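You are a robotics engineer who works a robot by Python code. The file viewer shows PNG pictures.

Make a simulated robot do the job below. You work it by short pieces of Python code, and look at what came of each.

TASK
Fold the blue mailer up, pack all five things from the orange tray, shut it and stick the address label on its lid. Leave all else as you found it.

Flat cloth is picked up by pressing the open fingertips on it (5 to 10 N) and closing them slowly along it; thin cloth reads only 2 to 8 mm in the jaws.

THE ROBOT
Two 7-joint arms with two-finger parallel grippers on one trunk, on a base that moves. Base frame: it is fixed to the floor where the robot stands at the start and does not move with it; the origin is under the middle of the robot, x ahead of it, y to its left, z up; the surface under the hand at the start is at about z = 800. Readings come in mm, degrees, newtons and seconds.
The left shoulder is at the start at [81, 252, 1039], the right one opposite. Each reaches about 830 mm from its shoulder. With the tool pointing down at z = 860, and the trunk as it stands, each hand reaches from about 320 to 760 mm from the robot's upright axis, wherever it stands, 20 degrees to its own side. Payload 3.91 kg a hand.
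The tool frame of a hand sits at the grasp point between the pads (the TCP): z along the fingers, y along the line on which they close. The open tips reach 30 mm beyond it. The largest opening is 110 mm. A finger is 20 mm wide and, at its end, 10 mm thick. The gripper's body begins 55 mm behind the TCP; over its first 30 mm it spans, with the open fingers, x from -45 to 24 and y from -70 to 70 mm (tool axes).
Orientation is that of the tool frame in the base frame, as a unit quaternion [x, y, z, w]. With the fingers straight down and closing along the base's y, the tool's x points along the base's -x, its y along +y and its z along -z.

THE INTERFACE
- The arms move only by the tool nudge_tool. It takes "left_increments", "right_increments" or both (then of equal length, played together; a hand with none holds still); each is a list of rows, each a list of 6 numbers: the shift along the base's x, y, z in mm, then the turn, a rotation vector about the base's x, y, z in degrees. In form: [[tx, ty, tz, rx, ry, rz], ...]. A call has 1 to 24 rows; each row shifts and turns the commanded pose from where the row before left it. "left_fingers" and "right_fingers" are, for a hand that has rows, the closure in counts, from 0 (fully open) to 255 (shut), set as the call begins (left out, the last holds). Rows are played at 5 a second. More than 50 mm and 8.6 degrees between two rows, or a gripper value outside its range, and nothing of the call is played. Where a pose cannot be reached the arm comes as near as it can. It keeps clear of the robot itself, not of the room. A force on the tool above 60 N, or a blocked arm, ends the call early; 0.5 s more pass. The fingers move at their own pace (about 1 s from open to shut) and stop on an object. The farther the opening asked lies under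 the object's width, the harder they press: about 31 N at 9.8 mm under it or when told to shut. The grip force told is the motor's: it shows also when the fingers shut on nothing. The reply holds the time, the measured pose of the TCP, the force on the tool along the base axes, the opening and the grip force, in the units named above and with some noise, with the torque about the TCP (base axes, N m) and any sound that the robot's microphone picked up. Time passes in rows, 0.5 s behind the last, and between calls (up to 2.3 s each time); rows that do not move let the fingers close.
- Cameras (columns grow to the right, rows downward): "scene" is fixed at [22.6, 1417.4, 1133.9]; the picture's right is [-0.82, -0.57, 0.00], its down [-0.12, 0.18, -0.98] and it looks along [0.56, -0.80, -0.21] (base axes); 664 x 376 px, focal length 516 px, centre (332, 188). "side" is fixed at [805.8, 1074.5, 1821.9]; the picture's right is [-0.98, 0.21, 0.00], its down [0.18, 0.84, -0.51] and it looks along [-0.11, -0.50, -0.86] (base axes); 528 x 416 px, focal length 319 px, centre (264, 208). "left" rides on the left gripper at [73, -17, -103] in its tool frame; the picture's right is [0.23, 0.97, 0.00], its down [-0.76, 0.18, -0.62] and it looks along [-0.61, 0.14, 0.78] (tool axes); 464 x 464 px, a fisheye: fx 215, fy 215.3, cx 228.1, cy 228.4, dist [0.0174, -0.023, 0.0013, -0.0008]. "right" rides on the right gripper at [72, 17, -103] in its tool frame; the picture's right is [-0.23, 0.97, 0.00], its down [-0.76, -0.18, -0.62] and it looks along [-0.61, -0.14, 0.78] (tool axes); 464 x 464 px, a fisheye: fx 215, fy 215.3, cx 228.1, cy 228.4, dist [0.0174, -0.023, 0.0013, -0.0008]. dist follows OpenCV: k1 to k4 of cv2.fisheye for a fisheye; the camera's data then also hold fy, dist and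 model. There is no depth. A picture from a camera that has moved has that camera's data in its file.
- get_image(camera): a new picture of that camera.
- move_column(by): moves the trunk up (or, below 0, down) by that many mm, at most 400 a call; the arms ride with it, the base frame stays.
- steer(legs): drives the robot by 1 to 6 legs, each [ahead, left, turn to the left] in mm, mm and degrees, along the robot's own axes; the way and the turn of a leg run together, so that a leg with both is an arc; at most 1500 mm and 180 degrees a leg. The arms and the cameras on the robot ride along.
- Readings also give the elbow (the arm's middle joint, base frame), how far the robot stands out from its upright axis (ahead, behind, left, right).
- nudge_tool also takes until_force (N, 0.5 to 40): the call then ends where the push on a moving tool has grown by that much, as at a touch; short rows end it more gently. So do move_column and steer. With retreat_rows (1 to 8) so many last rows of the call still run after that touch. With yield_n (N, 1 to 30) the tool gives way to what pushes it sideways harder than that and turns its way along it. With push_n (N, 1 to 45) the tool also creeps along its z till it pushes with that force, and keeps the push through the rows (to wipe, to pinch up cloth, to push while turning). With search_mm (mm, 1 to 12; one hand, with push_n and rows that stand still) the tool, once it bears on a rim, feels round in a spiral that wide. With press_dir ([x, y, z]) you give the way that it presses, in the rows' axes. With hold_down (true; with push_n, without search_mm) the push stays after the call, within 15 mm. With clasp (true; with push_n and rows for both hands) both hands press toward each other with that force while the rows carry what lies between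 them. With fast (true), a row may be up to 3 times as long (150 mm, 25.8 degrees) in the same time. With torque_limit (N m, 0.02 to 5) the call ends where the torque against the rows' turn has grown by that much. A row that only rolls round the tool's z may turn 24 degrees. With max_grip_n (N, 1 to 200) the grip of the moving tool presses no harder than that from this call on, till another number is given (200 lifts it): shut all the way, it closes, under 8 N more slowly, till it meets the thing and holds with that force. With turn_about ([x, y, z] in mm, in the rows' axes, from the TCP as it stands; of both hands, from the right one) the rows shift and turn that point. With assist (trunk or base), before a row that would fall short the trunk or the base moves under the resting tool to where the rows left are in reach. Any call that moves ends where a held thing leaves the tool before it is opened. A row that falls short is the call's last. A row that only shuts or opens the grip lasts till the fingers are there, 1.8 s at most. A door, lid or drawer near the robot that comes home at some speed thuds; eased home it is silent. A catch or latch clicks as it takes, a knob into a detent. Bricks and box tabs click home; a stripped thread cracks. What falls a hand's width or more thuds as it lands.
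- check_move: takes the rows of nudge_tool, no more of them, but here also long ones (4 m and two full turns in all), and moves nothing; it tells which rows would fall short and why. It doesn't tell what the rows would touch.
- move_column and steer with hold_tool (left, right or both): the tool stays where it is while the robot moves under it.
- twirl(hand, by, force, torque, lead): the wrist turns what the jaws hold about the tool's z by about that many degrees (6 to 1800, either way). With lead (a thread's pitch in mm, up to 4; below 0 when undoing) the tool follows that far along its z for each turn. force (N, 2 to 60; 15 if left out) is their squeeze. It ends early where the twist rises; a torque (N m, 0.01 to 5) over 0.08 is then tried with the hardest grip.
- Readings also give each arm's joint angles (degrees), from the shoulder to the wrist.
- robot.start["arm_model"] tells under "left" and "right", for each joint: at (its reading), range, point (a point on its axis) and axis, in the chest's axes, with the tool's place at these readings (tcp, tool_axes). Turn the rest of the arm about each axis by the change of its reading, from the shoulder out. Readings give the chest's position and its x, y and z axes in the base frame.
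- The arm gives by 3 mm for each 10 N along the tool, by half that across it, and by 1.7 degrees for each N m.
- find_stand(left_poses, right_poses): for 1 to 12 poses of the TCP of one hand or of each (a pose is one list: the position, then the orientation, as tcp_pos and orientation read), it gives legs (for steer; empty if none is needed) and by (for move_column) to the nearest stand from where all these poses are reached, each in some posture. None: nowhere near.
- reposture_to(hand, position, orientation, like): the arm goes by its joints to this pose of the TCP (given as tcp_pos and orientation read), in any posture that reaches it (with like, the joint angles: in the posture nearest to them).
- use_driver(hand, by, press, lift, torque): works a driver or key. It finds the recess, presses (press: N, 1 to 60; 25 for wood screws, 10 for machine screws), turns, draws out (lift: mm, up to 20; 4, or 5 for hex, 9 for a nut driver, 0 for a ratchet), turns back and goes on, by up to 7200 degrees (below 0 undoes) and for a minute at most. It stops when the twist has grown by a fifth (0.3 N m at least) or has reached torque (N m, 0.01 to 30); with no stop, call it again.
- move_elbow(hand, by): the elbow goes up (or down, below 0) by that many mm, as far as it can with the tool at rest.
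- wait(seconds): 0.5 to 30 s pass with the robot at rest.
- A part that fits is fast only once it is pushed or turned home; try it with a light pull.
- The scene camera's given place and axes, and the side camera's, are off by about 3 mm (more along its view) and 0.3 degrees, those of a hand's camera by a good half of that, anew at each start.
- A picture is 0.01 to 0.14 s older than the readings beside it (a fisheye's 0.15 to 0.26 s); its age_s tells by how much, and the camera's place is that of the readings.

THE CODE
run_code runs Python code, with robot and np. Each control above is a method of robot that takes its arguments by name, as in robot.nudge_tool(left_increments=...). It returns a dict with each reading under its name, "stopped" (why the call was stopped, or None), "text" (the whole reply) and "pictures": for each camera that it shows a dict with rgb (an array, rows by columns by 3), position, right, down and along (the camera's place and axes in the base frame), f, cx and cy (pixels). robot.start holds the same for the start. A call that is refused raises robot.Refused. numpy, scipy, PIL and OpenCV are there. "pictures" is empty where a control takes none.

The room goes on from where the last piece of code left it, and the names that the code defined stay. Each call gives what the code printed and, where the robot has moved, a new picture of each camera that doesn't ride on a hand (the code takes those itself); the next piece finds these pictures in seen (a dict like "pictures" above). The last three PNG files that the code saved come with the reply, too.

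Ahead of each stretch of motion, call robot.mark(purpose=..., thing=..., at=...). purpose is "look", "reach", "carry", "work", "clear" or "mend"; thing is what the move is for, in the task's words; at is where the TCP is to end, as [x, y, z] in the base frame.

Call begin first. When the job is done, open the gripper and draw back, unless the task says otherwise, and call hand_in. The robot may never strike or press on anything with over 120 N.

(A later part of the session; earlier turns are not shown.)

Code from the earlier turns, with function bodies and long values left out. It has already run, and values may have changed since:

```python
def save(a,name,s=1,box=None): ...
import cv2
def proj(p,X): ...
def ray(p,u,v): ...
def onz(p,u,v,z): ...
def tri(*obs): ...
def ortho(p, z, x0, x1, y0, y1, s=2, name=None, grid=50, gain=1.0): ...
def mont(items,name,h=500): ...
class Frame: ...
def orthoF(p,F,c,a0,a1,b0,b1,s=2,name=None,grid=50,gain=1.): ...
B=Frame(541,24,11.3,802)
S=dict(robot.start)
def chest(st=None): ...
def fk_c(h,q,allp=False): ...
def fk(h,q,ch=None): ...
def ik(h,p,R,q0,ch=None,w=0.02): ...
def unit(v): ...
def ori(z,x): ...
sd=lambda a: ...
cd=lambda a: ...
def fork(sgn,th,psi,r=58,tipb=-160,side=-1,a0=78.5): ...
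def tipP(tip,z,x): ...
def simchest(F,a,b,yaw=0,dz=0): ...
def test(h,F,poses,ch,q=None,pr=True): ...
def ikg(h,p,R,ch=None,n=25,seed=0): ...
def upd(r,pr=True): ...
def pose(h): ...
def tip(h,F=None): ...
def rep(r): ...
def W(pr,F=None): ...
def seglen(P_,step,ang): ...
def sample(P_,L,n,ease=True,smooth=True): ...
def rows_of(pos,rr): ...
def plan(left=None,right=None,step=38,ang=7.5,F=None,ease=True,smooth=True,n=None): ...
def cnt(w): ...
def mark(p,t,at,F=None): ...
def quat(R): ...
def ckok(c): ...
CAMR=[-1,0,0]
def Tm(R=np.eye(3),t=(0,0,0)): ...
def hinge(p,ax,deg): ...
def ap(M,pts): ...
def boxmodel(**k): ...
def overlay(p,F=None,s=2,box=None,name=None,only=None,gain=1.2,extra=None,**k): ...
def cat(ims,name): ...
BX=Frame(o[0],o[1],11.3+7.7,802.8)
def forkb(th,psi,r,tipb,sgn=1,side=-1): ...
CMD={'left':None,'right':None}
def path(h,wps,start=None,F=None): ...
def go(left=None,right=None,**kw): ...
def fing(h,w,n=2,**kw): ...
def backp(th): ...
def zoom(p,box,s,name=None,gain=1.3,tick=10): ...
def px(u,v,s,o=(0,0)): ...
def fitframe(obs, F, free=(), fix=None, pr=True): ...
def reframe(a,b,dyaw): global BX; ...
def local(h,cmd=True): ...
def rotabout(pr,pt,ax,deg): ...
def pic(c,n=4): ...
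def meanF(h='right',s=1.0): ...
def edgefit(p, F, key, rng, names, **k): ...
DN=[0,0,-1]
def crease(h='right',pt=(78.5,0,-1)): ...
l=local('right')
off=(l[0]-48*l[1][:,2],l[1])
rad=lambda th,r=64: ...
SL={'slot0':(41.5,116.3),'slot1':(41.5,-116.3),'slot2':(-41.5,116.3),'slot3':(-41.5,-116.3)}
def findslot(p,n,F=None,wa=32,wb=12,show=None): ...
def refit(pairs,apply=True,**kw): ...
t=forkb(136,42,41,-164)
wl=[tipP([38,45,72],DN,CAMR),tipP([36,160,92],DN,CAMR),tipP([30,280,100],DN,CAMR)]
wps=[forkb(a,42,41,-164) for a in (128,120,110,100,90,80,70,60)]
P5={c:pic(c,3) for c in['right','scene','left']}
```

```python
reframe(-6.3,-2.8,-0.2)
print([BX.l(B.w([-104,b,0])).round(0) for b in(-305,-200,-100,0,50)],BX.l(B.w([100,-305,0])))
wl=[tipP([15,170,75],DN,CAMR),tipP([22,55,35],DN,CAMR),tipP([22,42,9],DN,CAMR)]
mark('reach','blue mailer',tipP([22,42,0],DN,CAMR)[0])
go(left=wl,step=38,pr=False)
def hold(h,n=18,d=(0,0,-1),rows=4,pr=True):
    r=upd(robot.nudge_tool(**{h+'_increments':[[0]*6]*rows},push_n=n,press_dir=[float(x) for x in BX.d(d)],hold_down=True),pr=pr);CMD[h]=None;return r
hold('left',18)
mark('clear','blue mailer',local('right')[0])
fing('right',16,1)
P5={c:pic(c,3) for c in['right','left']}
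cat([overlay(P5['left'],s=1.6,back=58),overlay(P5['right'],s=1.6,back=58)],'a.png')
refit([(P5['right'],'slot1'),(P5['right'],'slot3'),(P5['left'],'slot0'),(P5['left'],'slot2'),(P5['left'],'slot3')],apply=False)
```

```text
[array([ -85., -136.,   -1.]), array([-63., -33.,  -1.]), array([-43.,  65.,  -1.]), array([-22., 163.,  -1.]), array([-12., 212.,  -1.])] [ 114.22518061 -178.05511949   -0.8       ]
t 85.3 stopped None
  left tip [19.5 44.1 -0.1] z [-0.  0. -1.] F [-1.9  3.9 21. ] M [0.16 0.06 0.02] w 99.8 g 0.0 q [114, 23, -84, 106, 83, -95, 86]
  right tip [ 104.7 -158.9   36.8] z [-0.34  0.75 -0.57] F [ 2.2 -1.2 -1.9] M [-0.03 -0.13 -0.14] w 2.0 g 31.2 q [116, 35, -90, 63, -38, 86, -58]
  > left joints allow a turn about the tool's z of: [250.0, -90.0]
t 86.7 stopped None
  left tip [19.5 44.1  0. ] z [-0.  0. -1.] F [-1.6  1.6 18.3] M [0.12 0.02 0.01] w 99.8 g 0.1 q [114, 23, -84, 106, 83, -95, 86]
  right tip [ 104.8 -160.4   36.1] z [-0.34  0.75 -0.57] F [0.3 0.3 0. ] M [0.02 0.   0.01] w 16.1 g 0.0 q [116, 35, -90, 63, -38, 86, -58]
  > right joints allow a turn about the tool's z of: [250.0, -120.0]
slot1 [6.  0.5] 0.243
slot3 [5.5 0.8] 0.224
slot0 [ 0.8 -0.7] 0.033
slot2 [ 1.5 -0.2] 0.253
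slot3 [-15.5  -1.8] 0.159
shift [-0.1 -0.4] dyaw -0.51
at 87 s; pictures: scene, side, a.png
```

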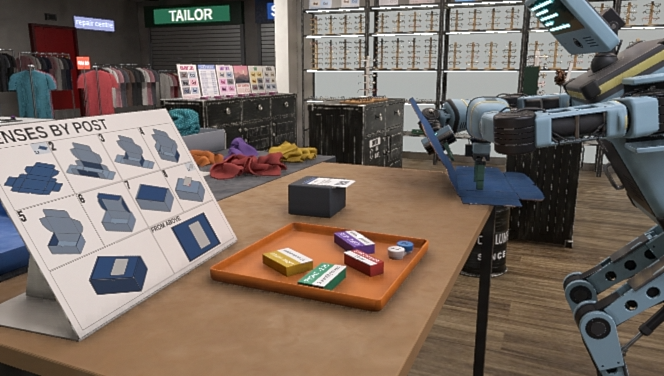

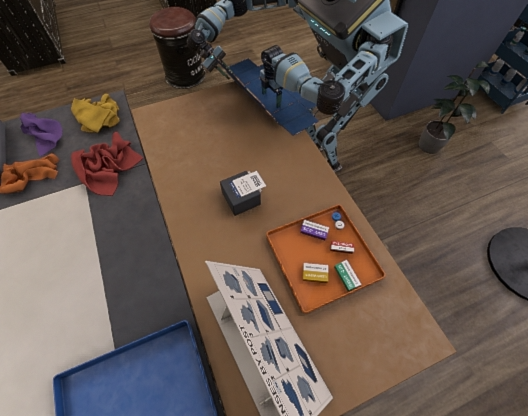

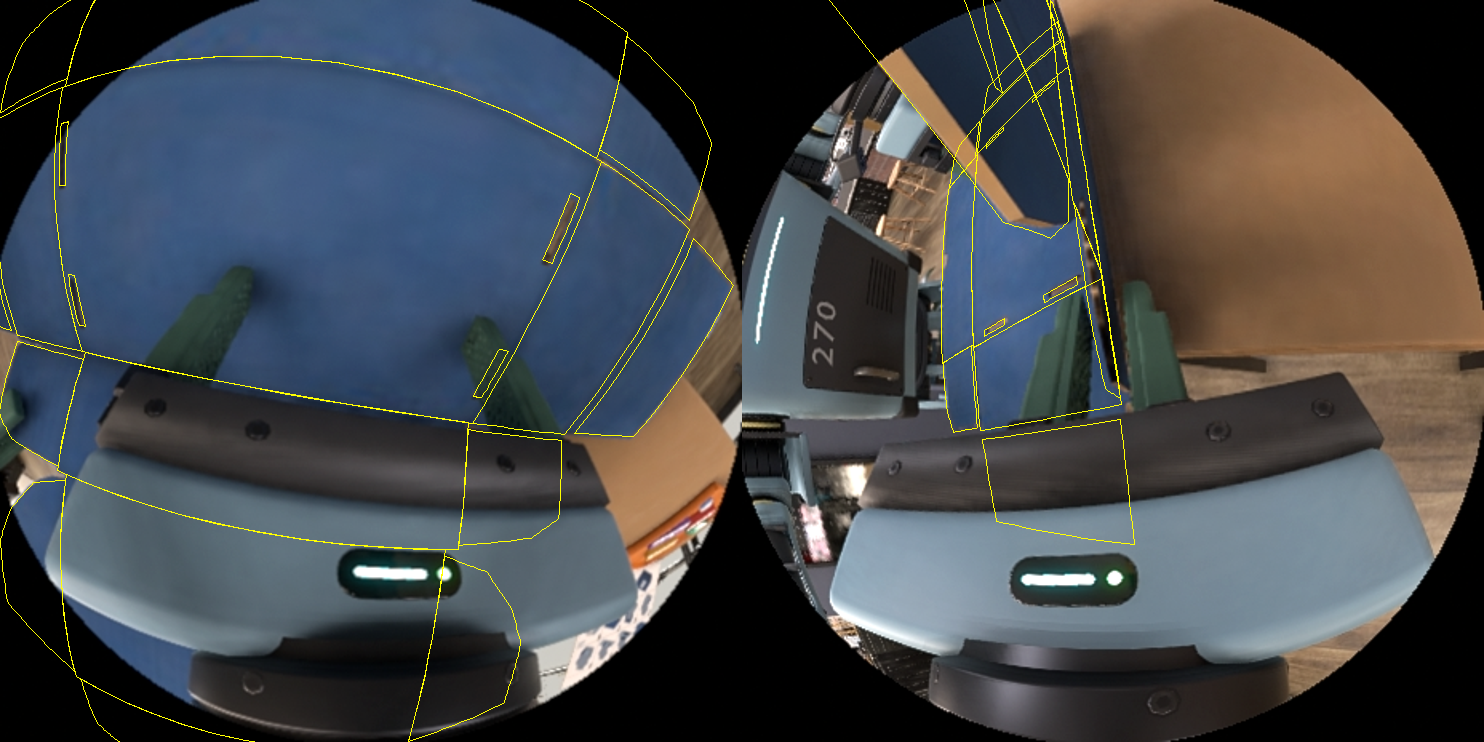

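```python
reframe(3.5,0.2,1.1)
def earpose(sgn,side,th,s,n,w,r=38,psi=35,flip=False):
    # pose so that the outer finger's tip is at (s,n,r) in the wall's axes, from the ear's hinge
    er=np.array([sgn*cd(th),0,sd(th)]);nn=np.array([-sgn*sd(th),0,cd(th)]);ss=np.array([0,side,0.])
    C=np.array([sgn*78.5,side*120,0])+r*er+s*ss+n*nn
    z=-ss*cd(psi)-er*sd(psi);R=ori(z,-er if flip else er)
    return C+(w/2+5)*nn-30*z,R
SW=[(42,-2),(42,17),(27,36),(7,48),(-17,47),(-30,41),(-39,36)]
wps=[earpose(1,-1,57,s,n,90) for s,n in SW]
mark('work','blue mailer',wps[-1][0])
go(right=wps,rw=90,step=14,still=1)
P5={c:pic(c,3) for c in['right','left']}
cat([overlay(P5['left'],s=1.6,back=52,ebr=135),overlay(P5['right'],s=1.6,back=52,ebr=135)],'a.png')
ch=chest()
for flip in(False,True):
    seq=[]
    for a in (60,30,0,30,60,90,120,136):
        p,R=forkb(a,42,41,-164,sgn=-1)
        if flip: R=R@np.diag([-1,-1,1])
        seq.append(('f%d'%a,(p,R)))
    test('right',BX,seq,ch);print()
```

```text
t 89.8 stopped None
  left tip [19.1 44.2 -0.3] z [ 0. -0. -1.] F [ 4.9  5.7 17.3] M [ 0.11 -0.05  0.36] w 100.0 g 0.0 q [115, 24, -83, 106, 83, -95, 87]
  right tip [ 27.5 -82.4  78.2] z [-0.31  0.83 -0.46] F [ 0.7 -8.7 -0.4] M [ 0.26  0.17 -0.49] w 90.0 g 0.0 q [115, 42, -88, 90, -34, 68, -43]
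  > right joints allow a turn about the tool's z of: [250.0, -140.0]
f60 err 4.0 [106.  84. -92. 143. -86.  28. -62.] elbow [-362. -563.  219.]
f30 err 18.4 [  88.   88.  -97.  143. -108.   -6.  -83.] elbow [-392. -564.  213.]
f0 err 0.0 [  74.   81. -102.  138. -109.  -36. -121.] elbow [-374. -558.  174.]
f30 err 18.4 [  79.   88.  -88.  143. -109.   -6.  -83.] elbow [-393. -563.  212.]
f60 err 4.0 [ 91.  84. -76. 143. -86.  29. -62.] elbow [-365. -562.  211.]
f90 err 0.0 [100.  72. -74. 128. -64.  55. -51.] elbow [-296. -547.  194.]
f120 err 0.0 [102.  59. -76. 108. -48.  74. -42.] elbow [-230. -515.  174.]
f136 err 0.0 [102.  52. -79.  96. -41.  83. -37.] elbow [-202. -493.  161.]

f60 err 4.0 [108.  84. -93. 143. -86.  27. 118.] elbow [-362. -563.  220.]
f30 err 18.4 [  90.   88.  -99.  143. -108.   -6.   96.] elbow [-392. -564.  213.]
f0 err 0.0 [  76.   81. -104.  138. -109.  -36.   58.] elbow [-373. -558.  175.]
f30 err 18.4 [  81.   88.  -90.  143. -109.   -6.   97.] elbow [-393. -563.  212.]
f60 err 4.0 [ 93.  84. -78. 143. -86.  29. 118.] elbow [-364. -562.  213.]
f90 err 0.0 [102.  72. -76. 128. -64.  54. 129.] elbow [-295. -547.  197.]
f120 err 0.0 [104.  59. -78. 108. -48.  74. 137.] elbow [-229. -515.  178.]
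f136 err 0.0 [103.  52. -80.  96. -40.  83. 142.] elbow [-201. -494.  165.]
at 90 s; pictures: scene, side, a.png
```

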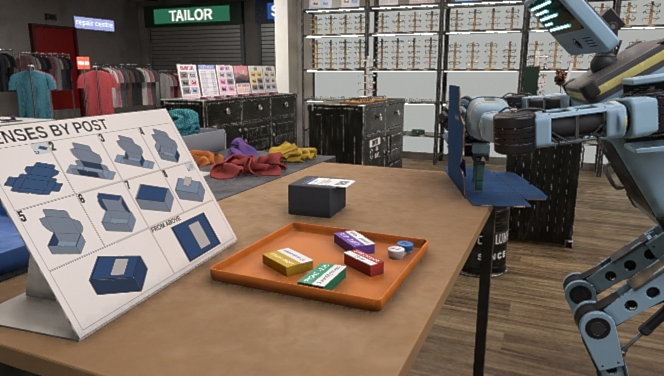

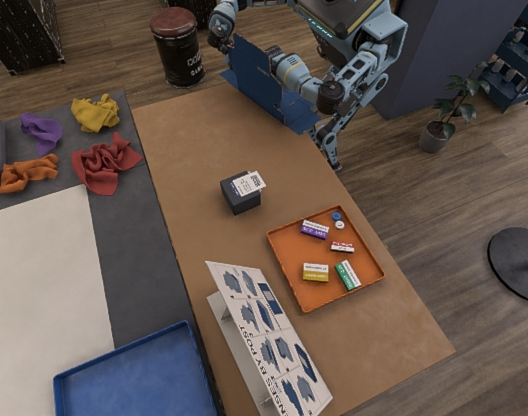

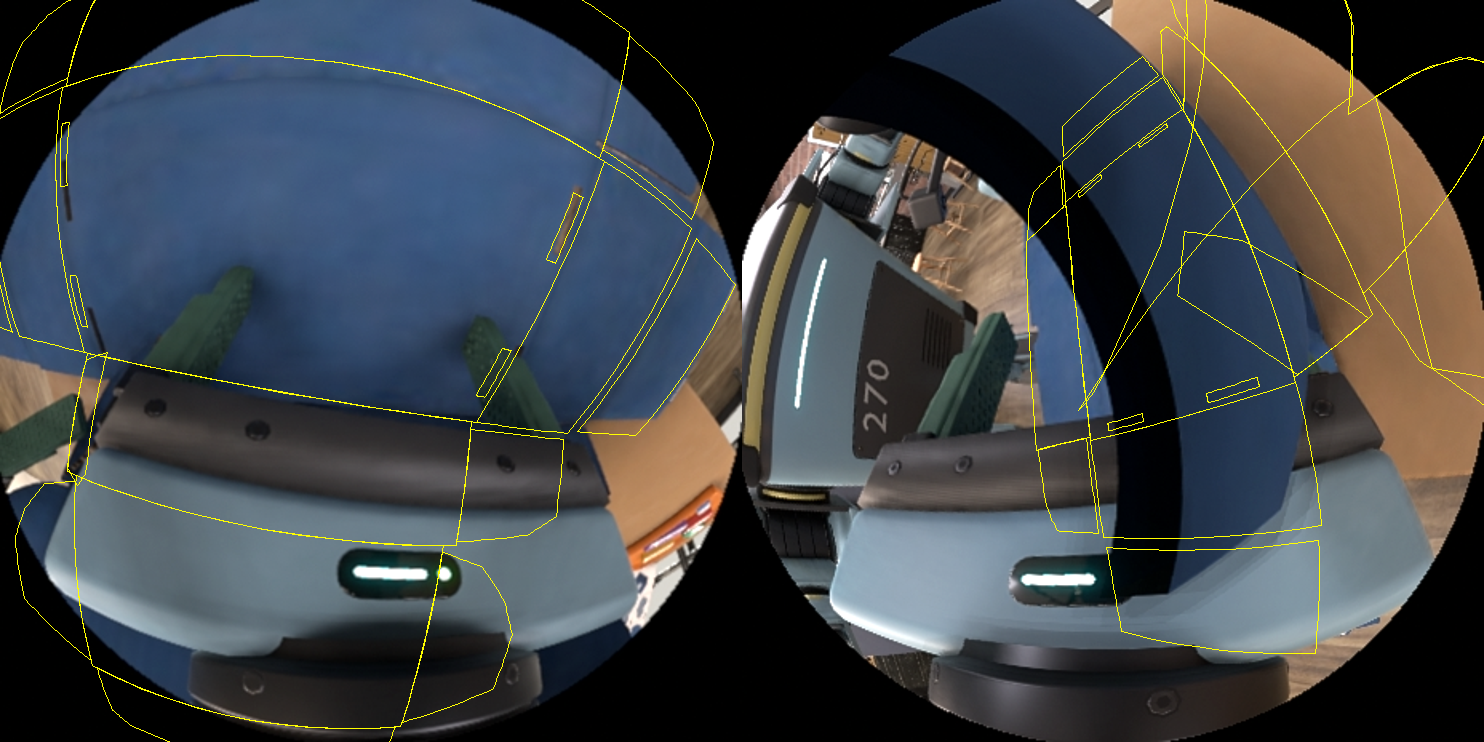

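```python
P5.update({c:pic(c,5) for c in['side','scene']})
cat([zoom(P5['side'],(200,10,330,150),6),zoom(P5['scene'],(430,75,560,215),6)],'a.png')
cat([zoom(P5['left'],(0,130,180,400),3.4,gain=1.8),zoom(P5['right'],(100,100,464,400),3,gain=1.8)],'b.png')
refit([(P5['left'],'slot1'),(P5['left'],'slot2'),(P5['left'],'slot3')],apply=False,wa=45,wb=16)
orthoF(P5['left'],BX,0,-180,120,-200,290,2,'c.png',gain=1.8)
```

```text
slot1 [19.8  9.5] 0.082
slot2 [-4.   0.3] 0.236
slot3 [-28.5 -12.3] 0.172
shift [-5.  -0.6] dyaw 1.07
at 90 s; pictures: a.png, b.png, c.png
```

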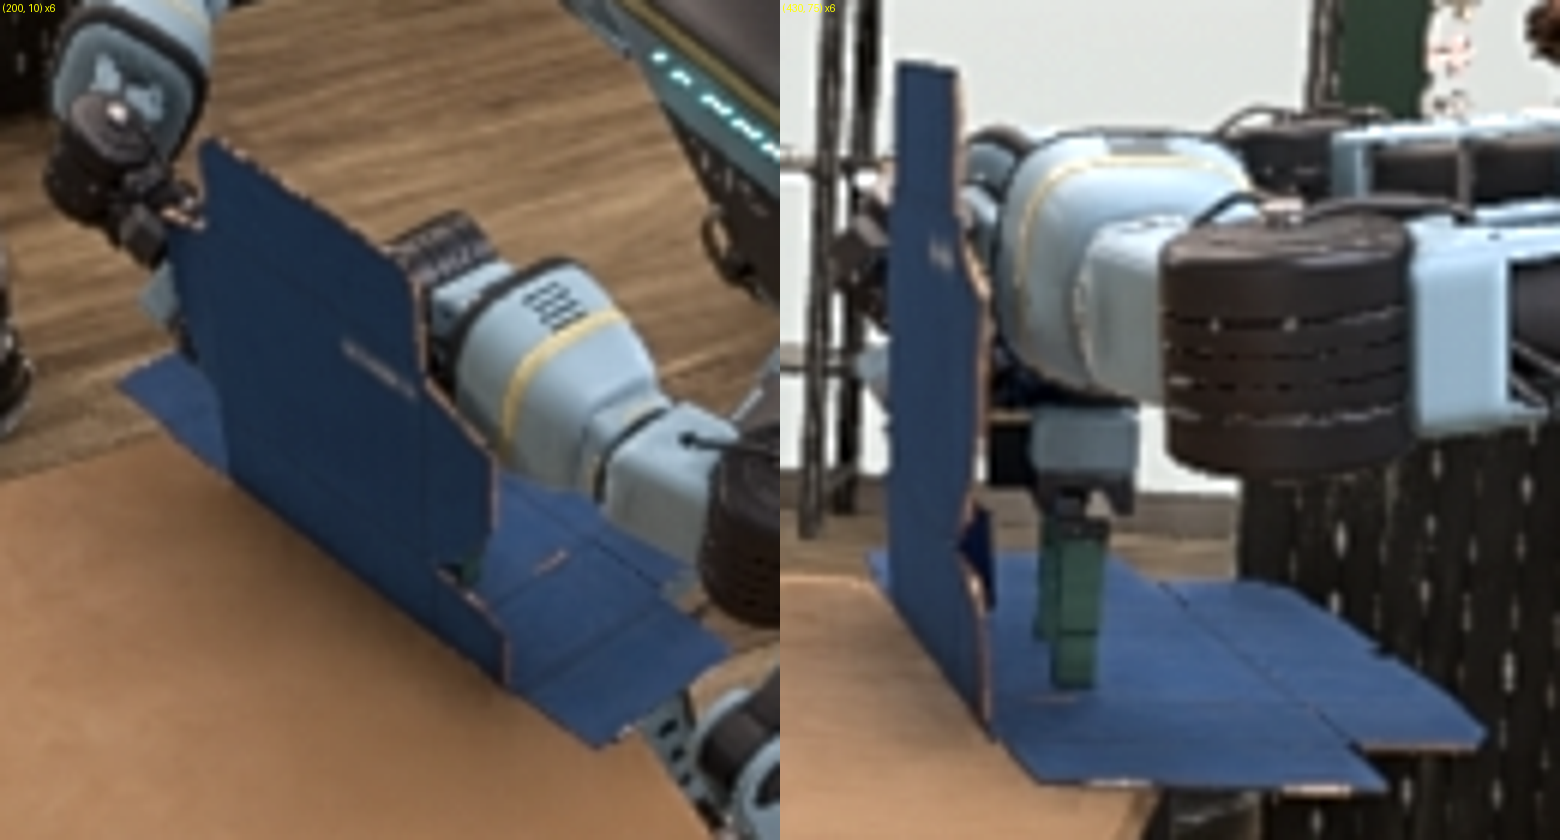

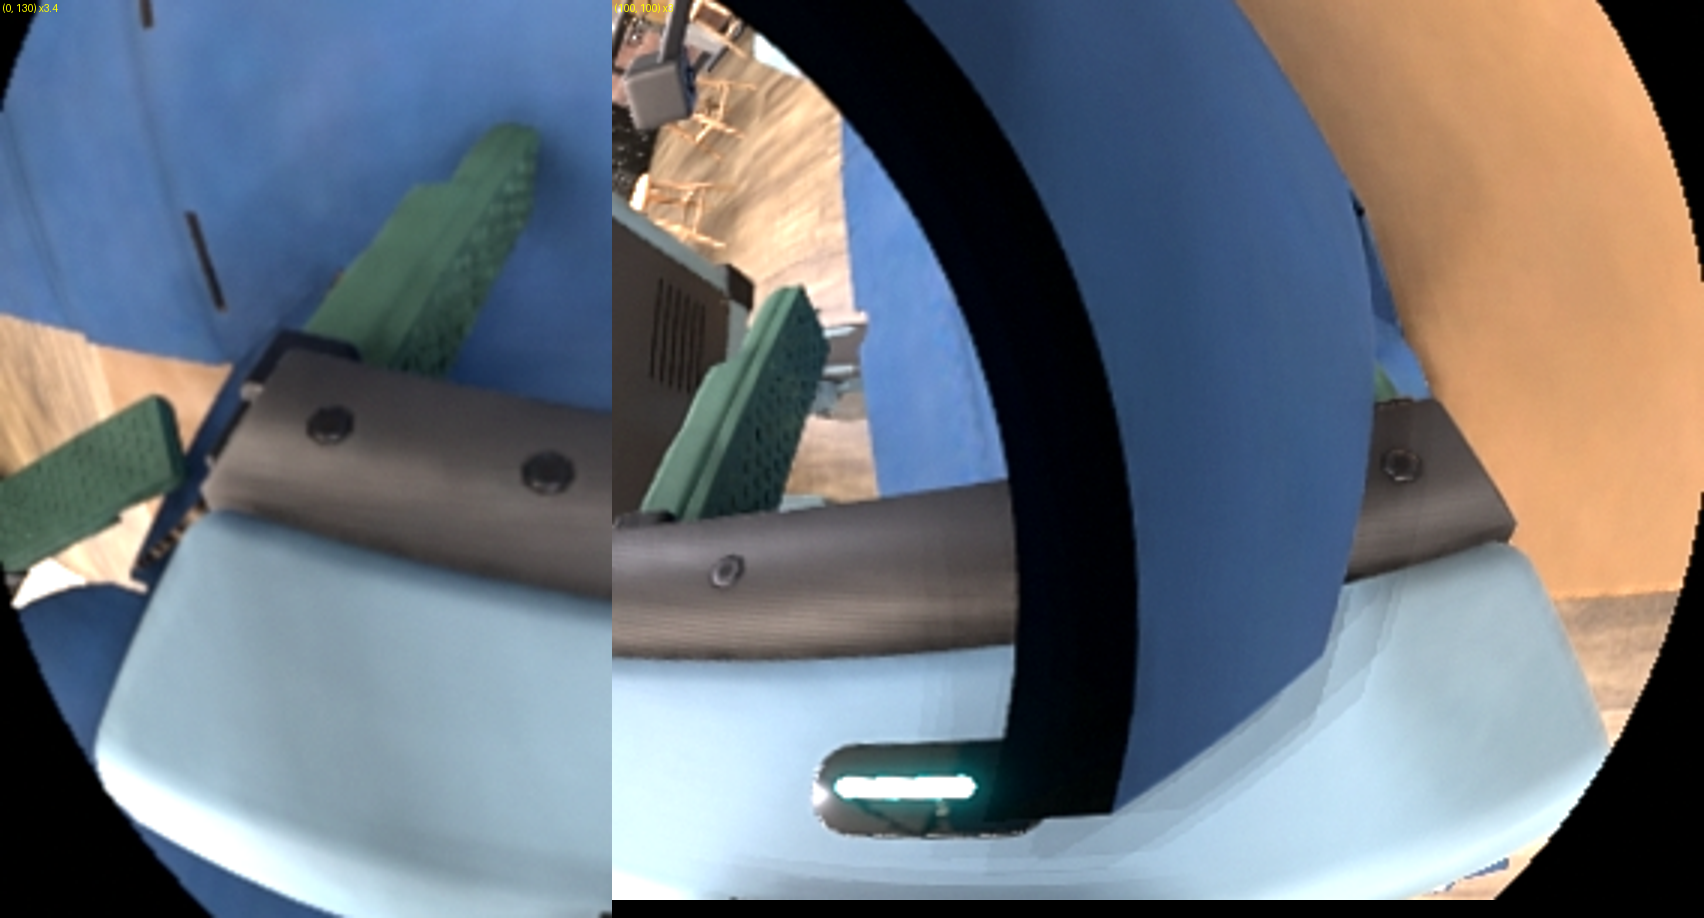

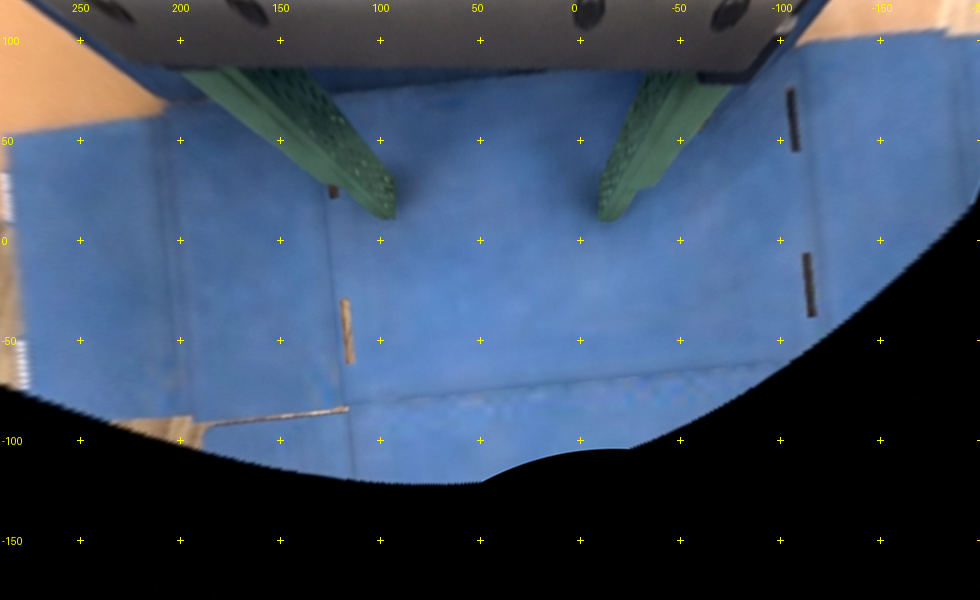

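```python
reframe(7.3,5.0,5.7)
l=local('right')
wps=[(l[0]+[0,-25,-2],l[1]),(l[0]+[-12,-70,-2],l[1]),(l[0]+[-35,-125,0],l[1])]
mark('clear','blue mailer',wps[-1][0])
go(right=wps,step=18)
P5={c:pic(c,3) for c in['right','left','scene','side']}
cat([overlay(P5['left'],s=1.6,back=57,ebr=63),overlay(P5['right'],s=1.9,back=57,ebr=63)],'a.png')
print([BX.l(B.w([-104,b,0])).round(0) for b in(-305,-200,-100,0,50)],BX.l(B.w([100,-305,0])))
refit([(P5['left'],'slot1'),(P5['left'],'slot2'),(P5['right'],'slot1'),(P5['right'],'slot3')],apply=False)
```

```text
t 92.1 stopped None
  left tip [15.4 37.9 -0.3] z [ 0. -0. -1.] F [ 4.7  1.9 17.5] M [ 0.09 -0.07  0.29] w 100.1 g 0.0 q [115, 23, -83, 106, 83, -95, 87]
  right tip [ -24.9 -207.7   81.1] z [-0.23  0.85 -0.47] F [0.1 0.  0.5] M [-0.01 -0.02 -0.01] w 90.0 g 0.1 q [115, 56, -87, 90, -32, 82, -52]
  > right joints allow a turn about the tool's z of: [250.0, -130.0]
[array([-112., -129.,   -1.]), array([-78., -29.,  -1.]), array([-46.,  65.,  -1.]), array([-14., 160.,  -1.]), array([  2., 207.,  -1.])] [  81.0796673  -194.36172975   -0.8       ]
slot1 [0.5 0.5] 0.181
slot2 [-0.2 -0.2] 0.256
slot1 [-1.  -6.2] 0.024
slot3 [0.  4.5] 0.242
shift [ 0.3 -0.4] dyaw -0.48
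at 92 s; pictures: scene, side, a.png
```

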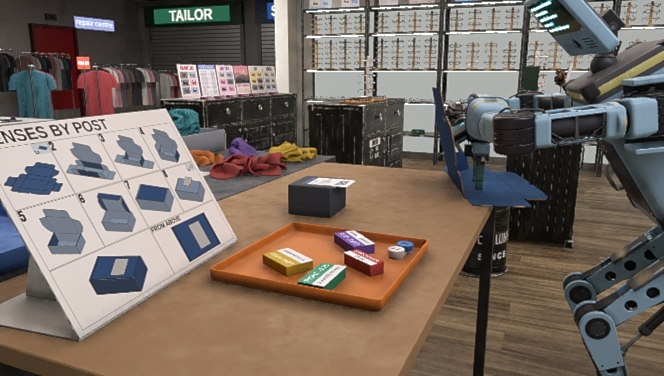

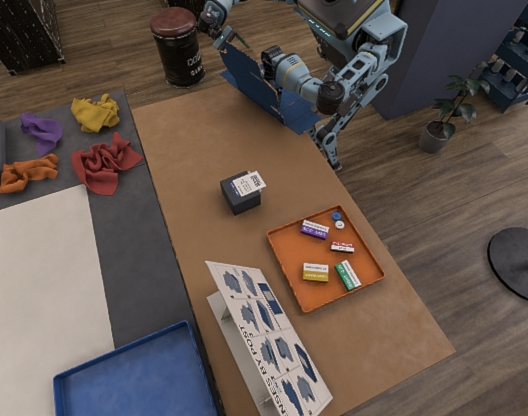

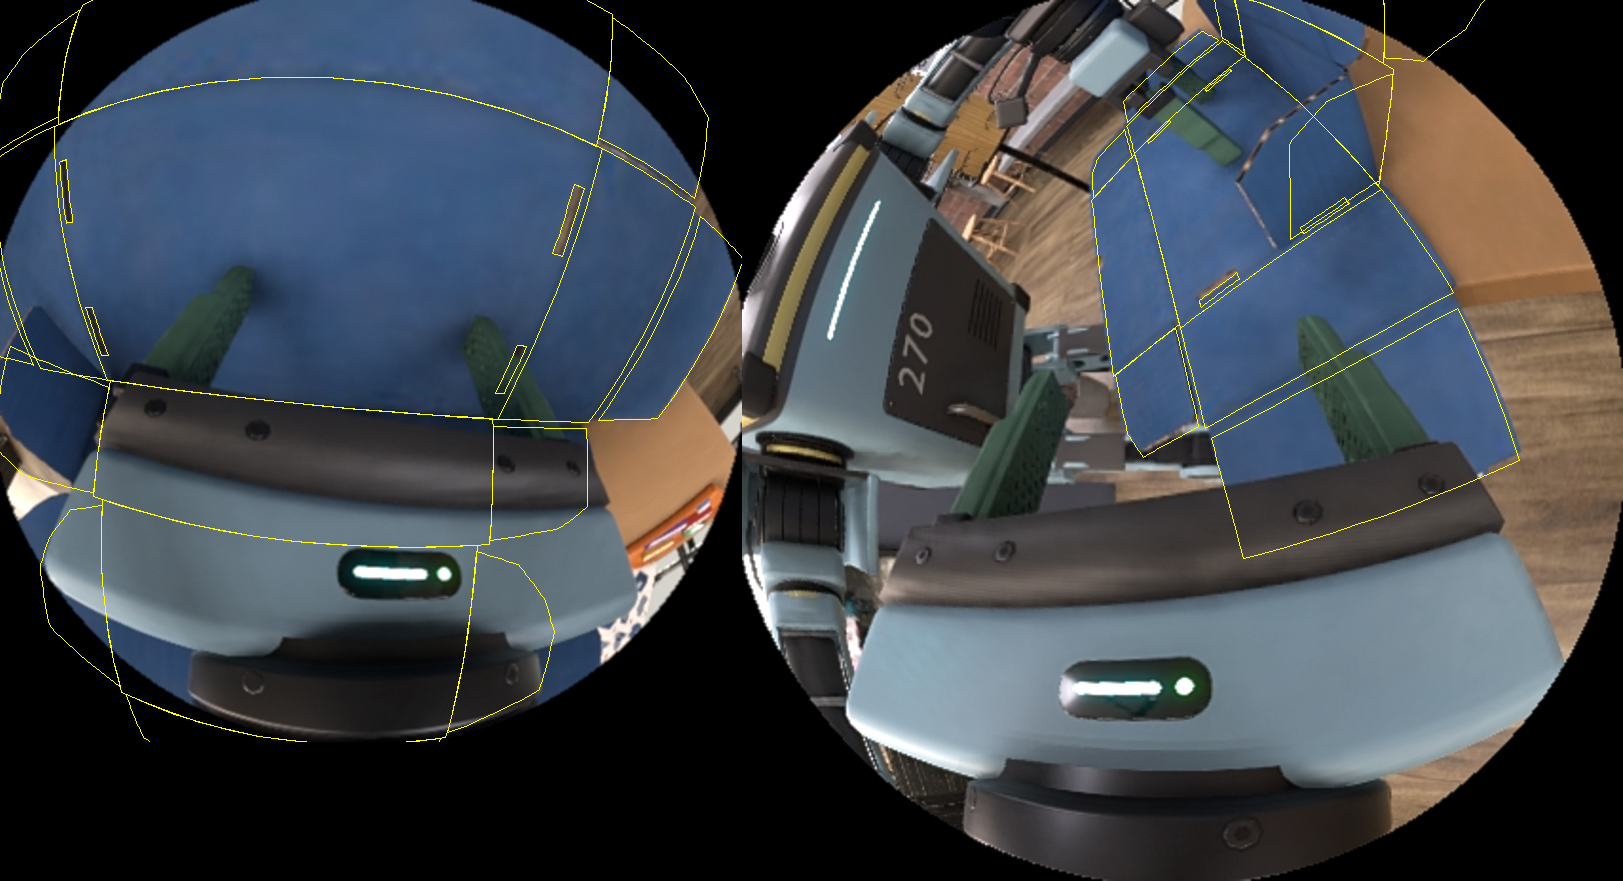

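```python
p=P5['right'];o=(0,0)
q=lambda u,v:px(u-742,v,1.9)
obs=[(p,('ebr',1),q(1276,247)),(p,('ebr',2),q(1238,183)),(p,('ebr',3),q(1268,133)),(p,('ebr',4),q(1347,74)),(p,('slot3',None),q(1218,284)),(p,('base',3),q(1380,183)),(P5['left'],('slot2',None),px(568,220,1.6)),(P5['left'],('slot1',None),px(97,331,1.6))]
G,k=fitframe(obs,BX,free=[('back',70),('ebr',70)])
cat([overlay(P5['scene'],s=5,box=(400,70,560,220),**k),overlay(P5['side'],s=5,box=(195,10,335,150),**k)],'a.png')
overlay(p,G,s=4,box=(150,0,400,200),name='b.png',**k)
```

```text
shift [0.2 1.6 0. ] yaw 30.67 {'back': np.float64(75.4), 'ebr': np.float64(74.3)} res [ 0.2  2.  -0.7 -0.9 -0.7 -0.   1.4  1.3  0.9  2.   0.5  1.6  2.3 -0.
  1.9  2.4]
at 92 s; pictures: a.png, b.png
```

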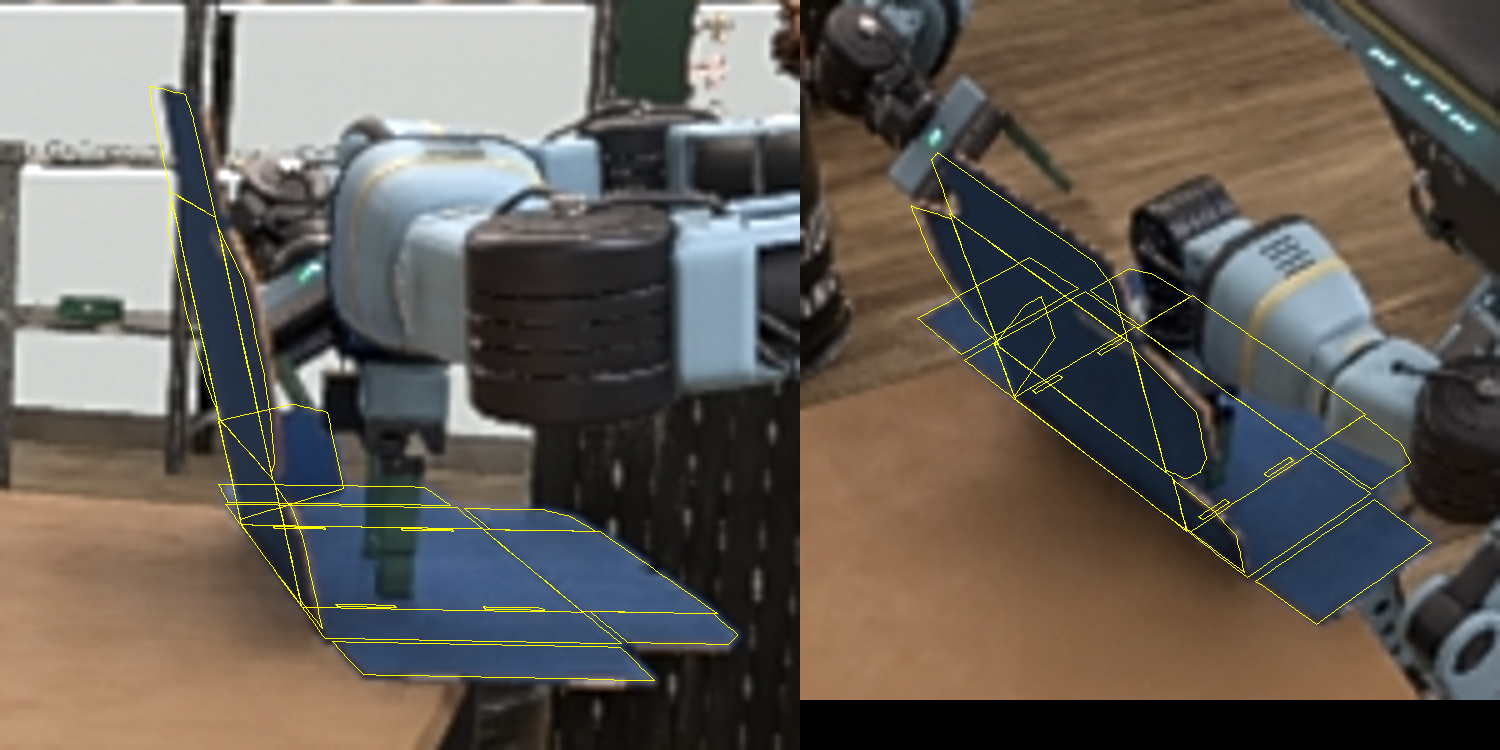

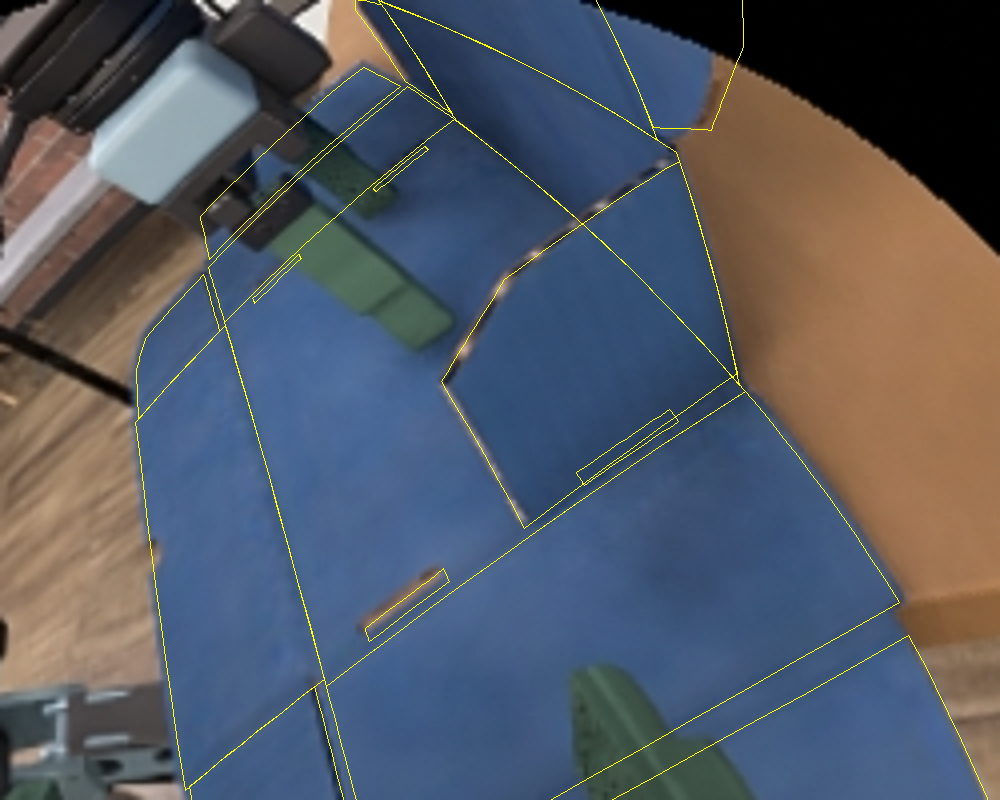

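```python
reframe(0.1,0.8,0.2)
ch=chest()
print(BX.l(S['robot x, y, heading'][:2]+[0]))
for psi in(28,35):
    seq=[('pre',forkb(a,psi,50+25,-137-47,sgn=-1)) for a in(90,60,30,0)]+[('f%d'%a,forkb(a,psi,50,-137,sgn=-1)) for a in (0,30,60,90,120,136)]
    test('right',BX,seq,ch);print()
```

```text
[-454.02350333   71.72608266 -802.8       ]
pre err 0.0 [108.  71. -83. 115. -38.  59. -78.] elbow [-352. -518.  206.]
pre err 0.0 [ 101.   85.  -84.  130.  -36.   40. -112.] elbow [-430. -527.  219.]
pre err 2.7 [ 148.   93. -146.  135.  -15.   29. -171.] elbow [-477. -522.  216.]
pre err 69.0 [ 147.  105. -146.  141.  -43.   24. -171.] elbow [-536. -503.  188.]
f0 err 0.1 [  10.   39.   -2.  128.  -61.   49. -171.] elbow [-535. -385.  -11.]
f30 err 0.0 [  20.   58.   -8.  135.  -68.   40. -125.] elbow [-489. -466.   56.]
f60 err 0.0 [ 45.  60. -20. 131. -71.  54. -84.] elbow [-417. -483.   73.]
f90 err 0.0 [ 64.  53. -32. 118. -65.  72. -57.] elbow [-342. -469.   68.]
f120 err 0.0 [ 75.  44. -41. 100. -57.  86. -38.] elbow [-282. -442.   65.]
f136 err 0.0 [ 78.  40. -44.  90. -53.  92. -29.] elbow [-259. -425.   63.]

pre err 0.0 [112.  70. -84. 117. -45.  60. -70.] elbow [-346. -517.  214.]
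pre err 0.0 [106.  86. -86. 134. -49.  37. -98.] elbow [-436. -527.  225.]
pre err 0.0 [   2.   55.   15.  140.  -70.   46. -122.] elbow [-547. -451.   66.]
pre err 0.0 [  -0.   30.   14.  130.  -62.   58. -171.] elbow [-587. -336.  -16.]
f0 err 0.0 [   6.   28.    4.  132.  -72.   52. -166.] elbow [-561. -327.  -35.]
f30 err 0.0 [  16.   39.    4.  140.  -90.   56. -110.] elbow [-513. -391.  -16.]
f60 err 0.0 [ 40.  46.  -7. 136. -87.  71. -71.] elbow [-413. -435.    8.]
f90 err 0.0 [ 61.  41. -20. 120. -78.  88. -47.] elbow [-323. -429.   24.]
f120 err 0.0 [ 72.  34. -29. 100. -68. 100. -31.] elbow [-263. -403.   34.]
f136 err 0.0 [ 76.  31. -33.  88. -63. 106. -23.] elbow [-240. -387.   37.]
at 92 s; pictures: none, as the robot has not moved
```

```python
FL=np.diag([-1.,-1,1])
def frontp(a,psi=28,r=50,tb=-137):
    p,R=forkb(a,psi,r,tb,sgn=-1);return p,R@FL
pre=frontp(0,r=50+26,tb=-137-49)
wps=[tipP([-90,-215,85],[0.1,1,-.25],[1,-.1,.6]),(pre[0]+[0,-12,45],pre[1]),pre]
test('right',BX,[('w',w) for w in wps]+[('f%d'%a,frontp(a)) for a in (0,30,60,90,120,136)],chest())
c=go(right=wps+[frontp(a) for a in (0,30,60,90,120,136)],dry=True)
```

```text
w err 0.0 [109.  79. -91. 113. -17.  58. -37.] elbow [-394. -525.  214.]
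w err 0.0 [  96.   92. -106.  130.   18.   40.  -56.] elbow [-474. -523.  222.]
w err 0.0 [  91.   85. -109.  126.   23.   41.  -67.] elbow [-443. -524.  199.]
f0 err 0.0 [  89.   77. -105.  128.   32.   32.  -75.] elbow [-403. -520.  173.]
f30 err 0.1 [ 126.   79. -130.  135.   13.   18.  -19.] elbow [-400. -526.  223.]
f60 err 0.0 [ 153.   68. -146.  131.   -6.   23.   40.] elbow [-350. -516.  284.]
f90 err 0.0 [ 155.   54. -146.  118.   -1.   40.   68.] elbow [-283. -484.  326.]
f120 err 0.0 [ 148.   40. -146.  100.    8.   61.   88.] elbow [-215. -439.  327.]
f136 err 0.0 [ 143.   34. -146.   91.   12.   72.   99.] elbow [-184. -416.  309.]
33 rows every row is in reach
at 92 s; pictures: scene, side
```

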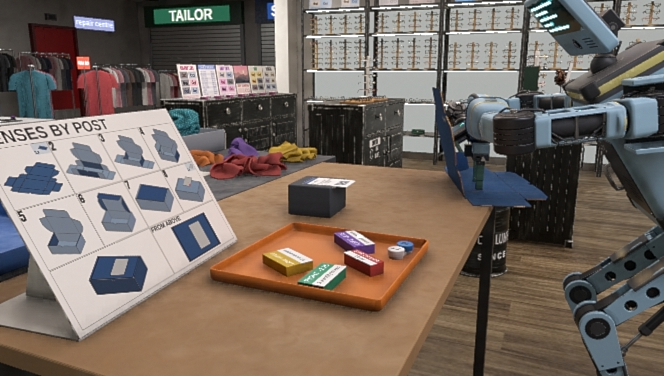

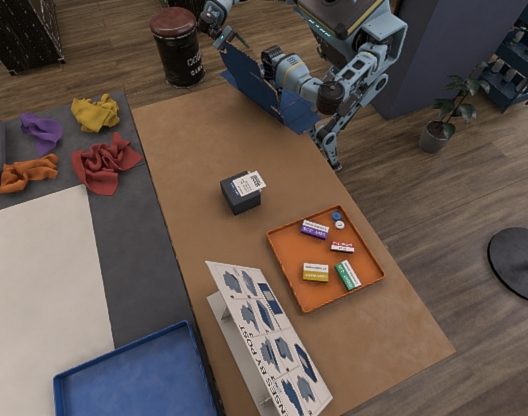

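```python
pre=frontp(0,r=52+33,tb=-139-62)
wps=[tipP([-100,-218,80],[0.15,1,-.2],[1,-.1,.5]),(pre[0]+[0,-4,35],pre[1]),pre]
mark('reach','blue mailer',frontp(0,r=52,tb=-139)[0])
go(right=wps,rw=24,step=35)
P5={c:pic(c,3) for c in['right']}
overlay(P5['right'],s=2.2,back=77,ebr=74,name='a.png',gain=1.5)
```

```text
t 95.8 stopped None
  left tip [15.4 36.9 -0.3] z [ 0. -0. -1.] F [ 3.8  1.8 16.7] M [ 0.09 -0.09  0.27] w 100.1 g 0.1 q [115, 23, -83, 106, 83, -95, 87]
  right tip [-163.1 -198.9    1. ] z [0.47 0.88 0.01] F [-0.4 -0.8  0.5] M [-0.    0.01  0.02] w 24.3 g 0.0 q [83, 87, -101, 125, 21, 44, -66]
  > right joints allow a turn about the tool's z of: [240.0, -100.0]
at 96 s; pictures: scene, side, a.png
```

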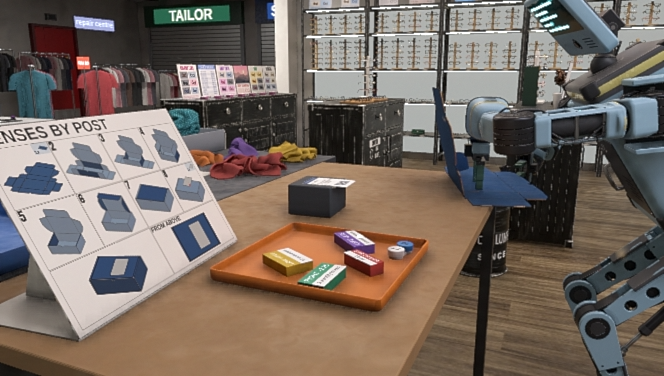

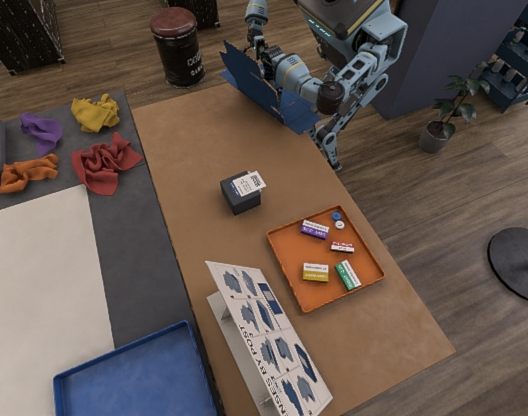

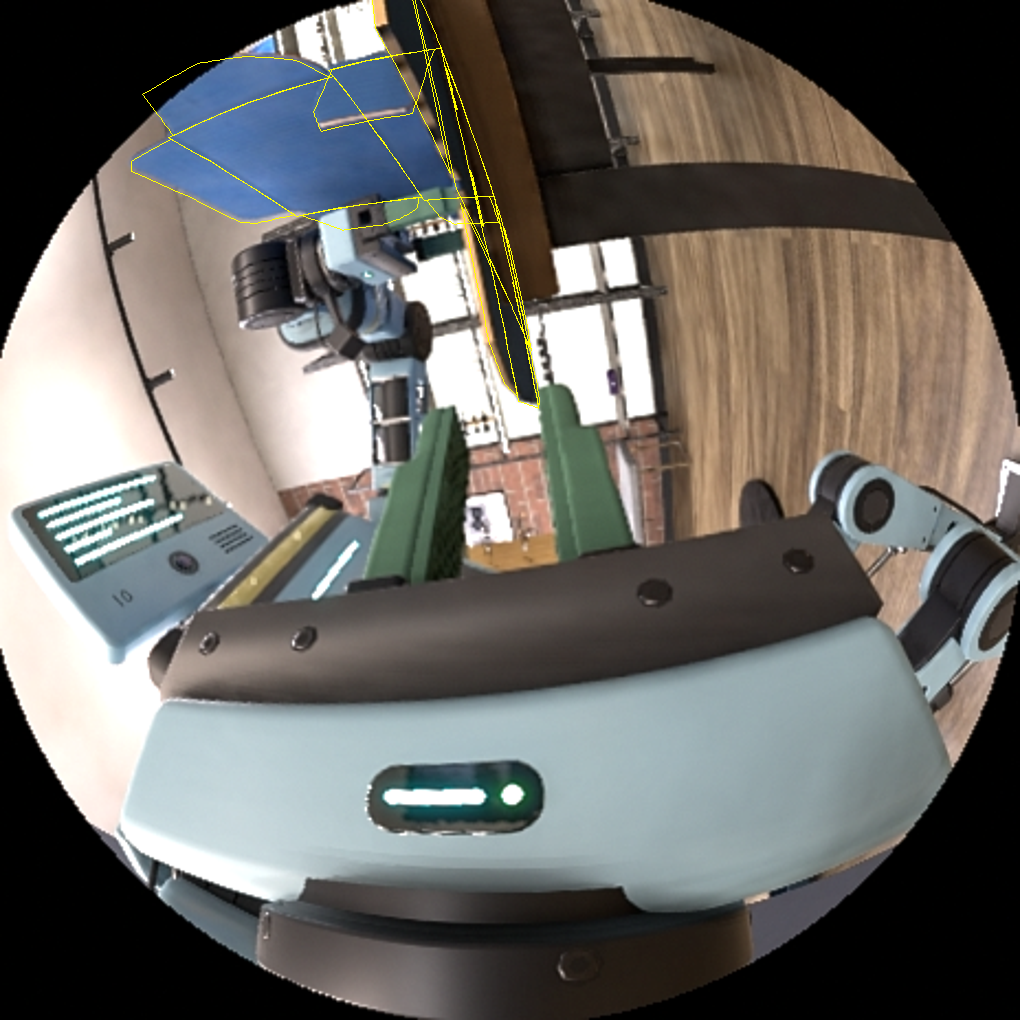

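```python
t=frontp(0,r=52,tb=-139)
go(right=[t],step=18,pr=False)
fing('right',0,1)
wps=[frontp(a,r=52,tb=-139) for a in list(range(6,133,6))+[134]]
mark('work','blue mailer',wps[-1][0])
go(right=wps,ang=7.5,still=2)
print(crease(pt=(-78.5,0,-1)).round(3))
P5={c:pic(c,3) for c in['right','left']}
cat([overlay(P5['left'],s=1.6,back=77,ebr=74,front=134),overlay(P5['right'],s=1.6,back=77,ebr=74,front=134)],'a.png')
```

```text
t 98.6 stopped None
  left tip [15.2 36.7  0.2] z [ 0.   -0.01 -1.  ] F [ 3.2  3.5 18.4] M [-0.03 -0.07  0.25] w 100.1 g 0.0 q [115, 24, -83, 106, 83, -95, 87]
  right tip [-131.2 -137.     2.6] z [ 0.47  0.88 -0.01] F [-2.  -1.3 -1.9] M [-0.34  0.47  0.01] w 2.2 g 30.7 q [87, 78, -103, 129, 32, 31, -74]
  > right joints allow a turn about the tool's z of: [260.0, -190.0]
t 102.9 stopped None
  left tip [14.7 34.8  1.1] z [ 0.   -0.01 -1.  ] F [ 2.4  0.2 17.4] M [ 0.01 -0.08  0.27] w 100.1 g 0.1 q [115, 23, -83, 106, 83, -95, 87]
  right tip [ -43.  -138.6   40.8] z [-0.32  0.88 -0.35] F [-3.1 -2.8 -6.2] M [-0.13 -0.31  0.08] w 2.2 g 31.5 q [133, 45, -125, 93, -7, 69, 114]
  > right joints allow a turn about the tool's z of: [70.0, -320.0]
[ 1.037 -0.19  -0.564]
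at 103 s; pictures: scene, side, a.png
```

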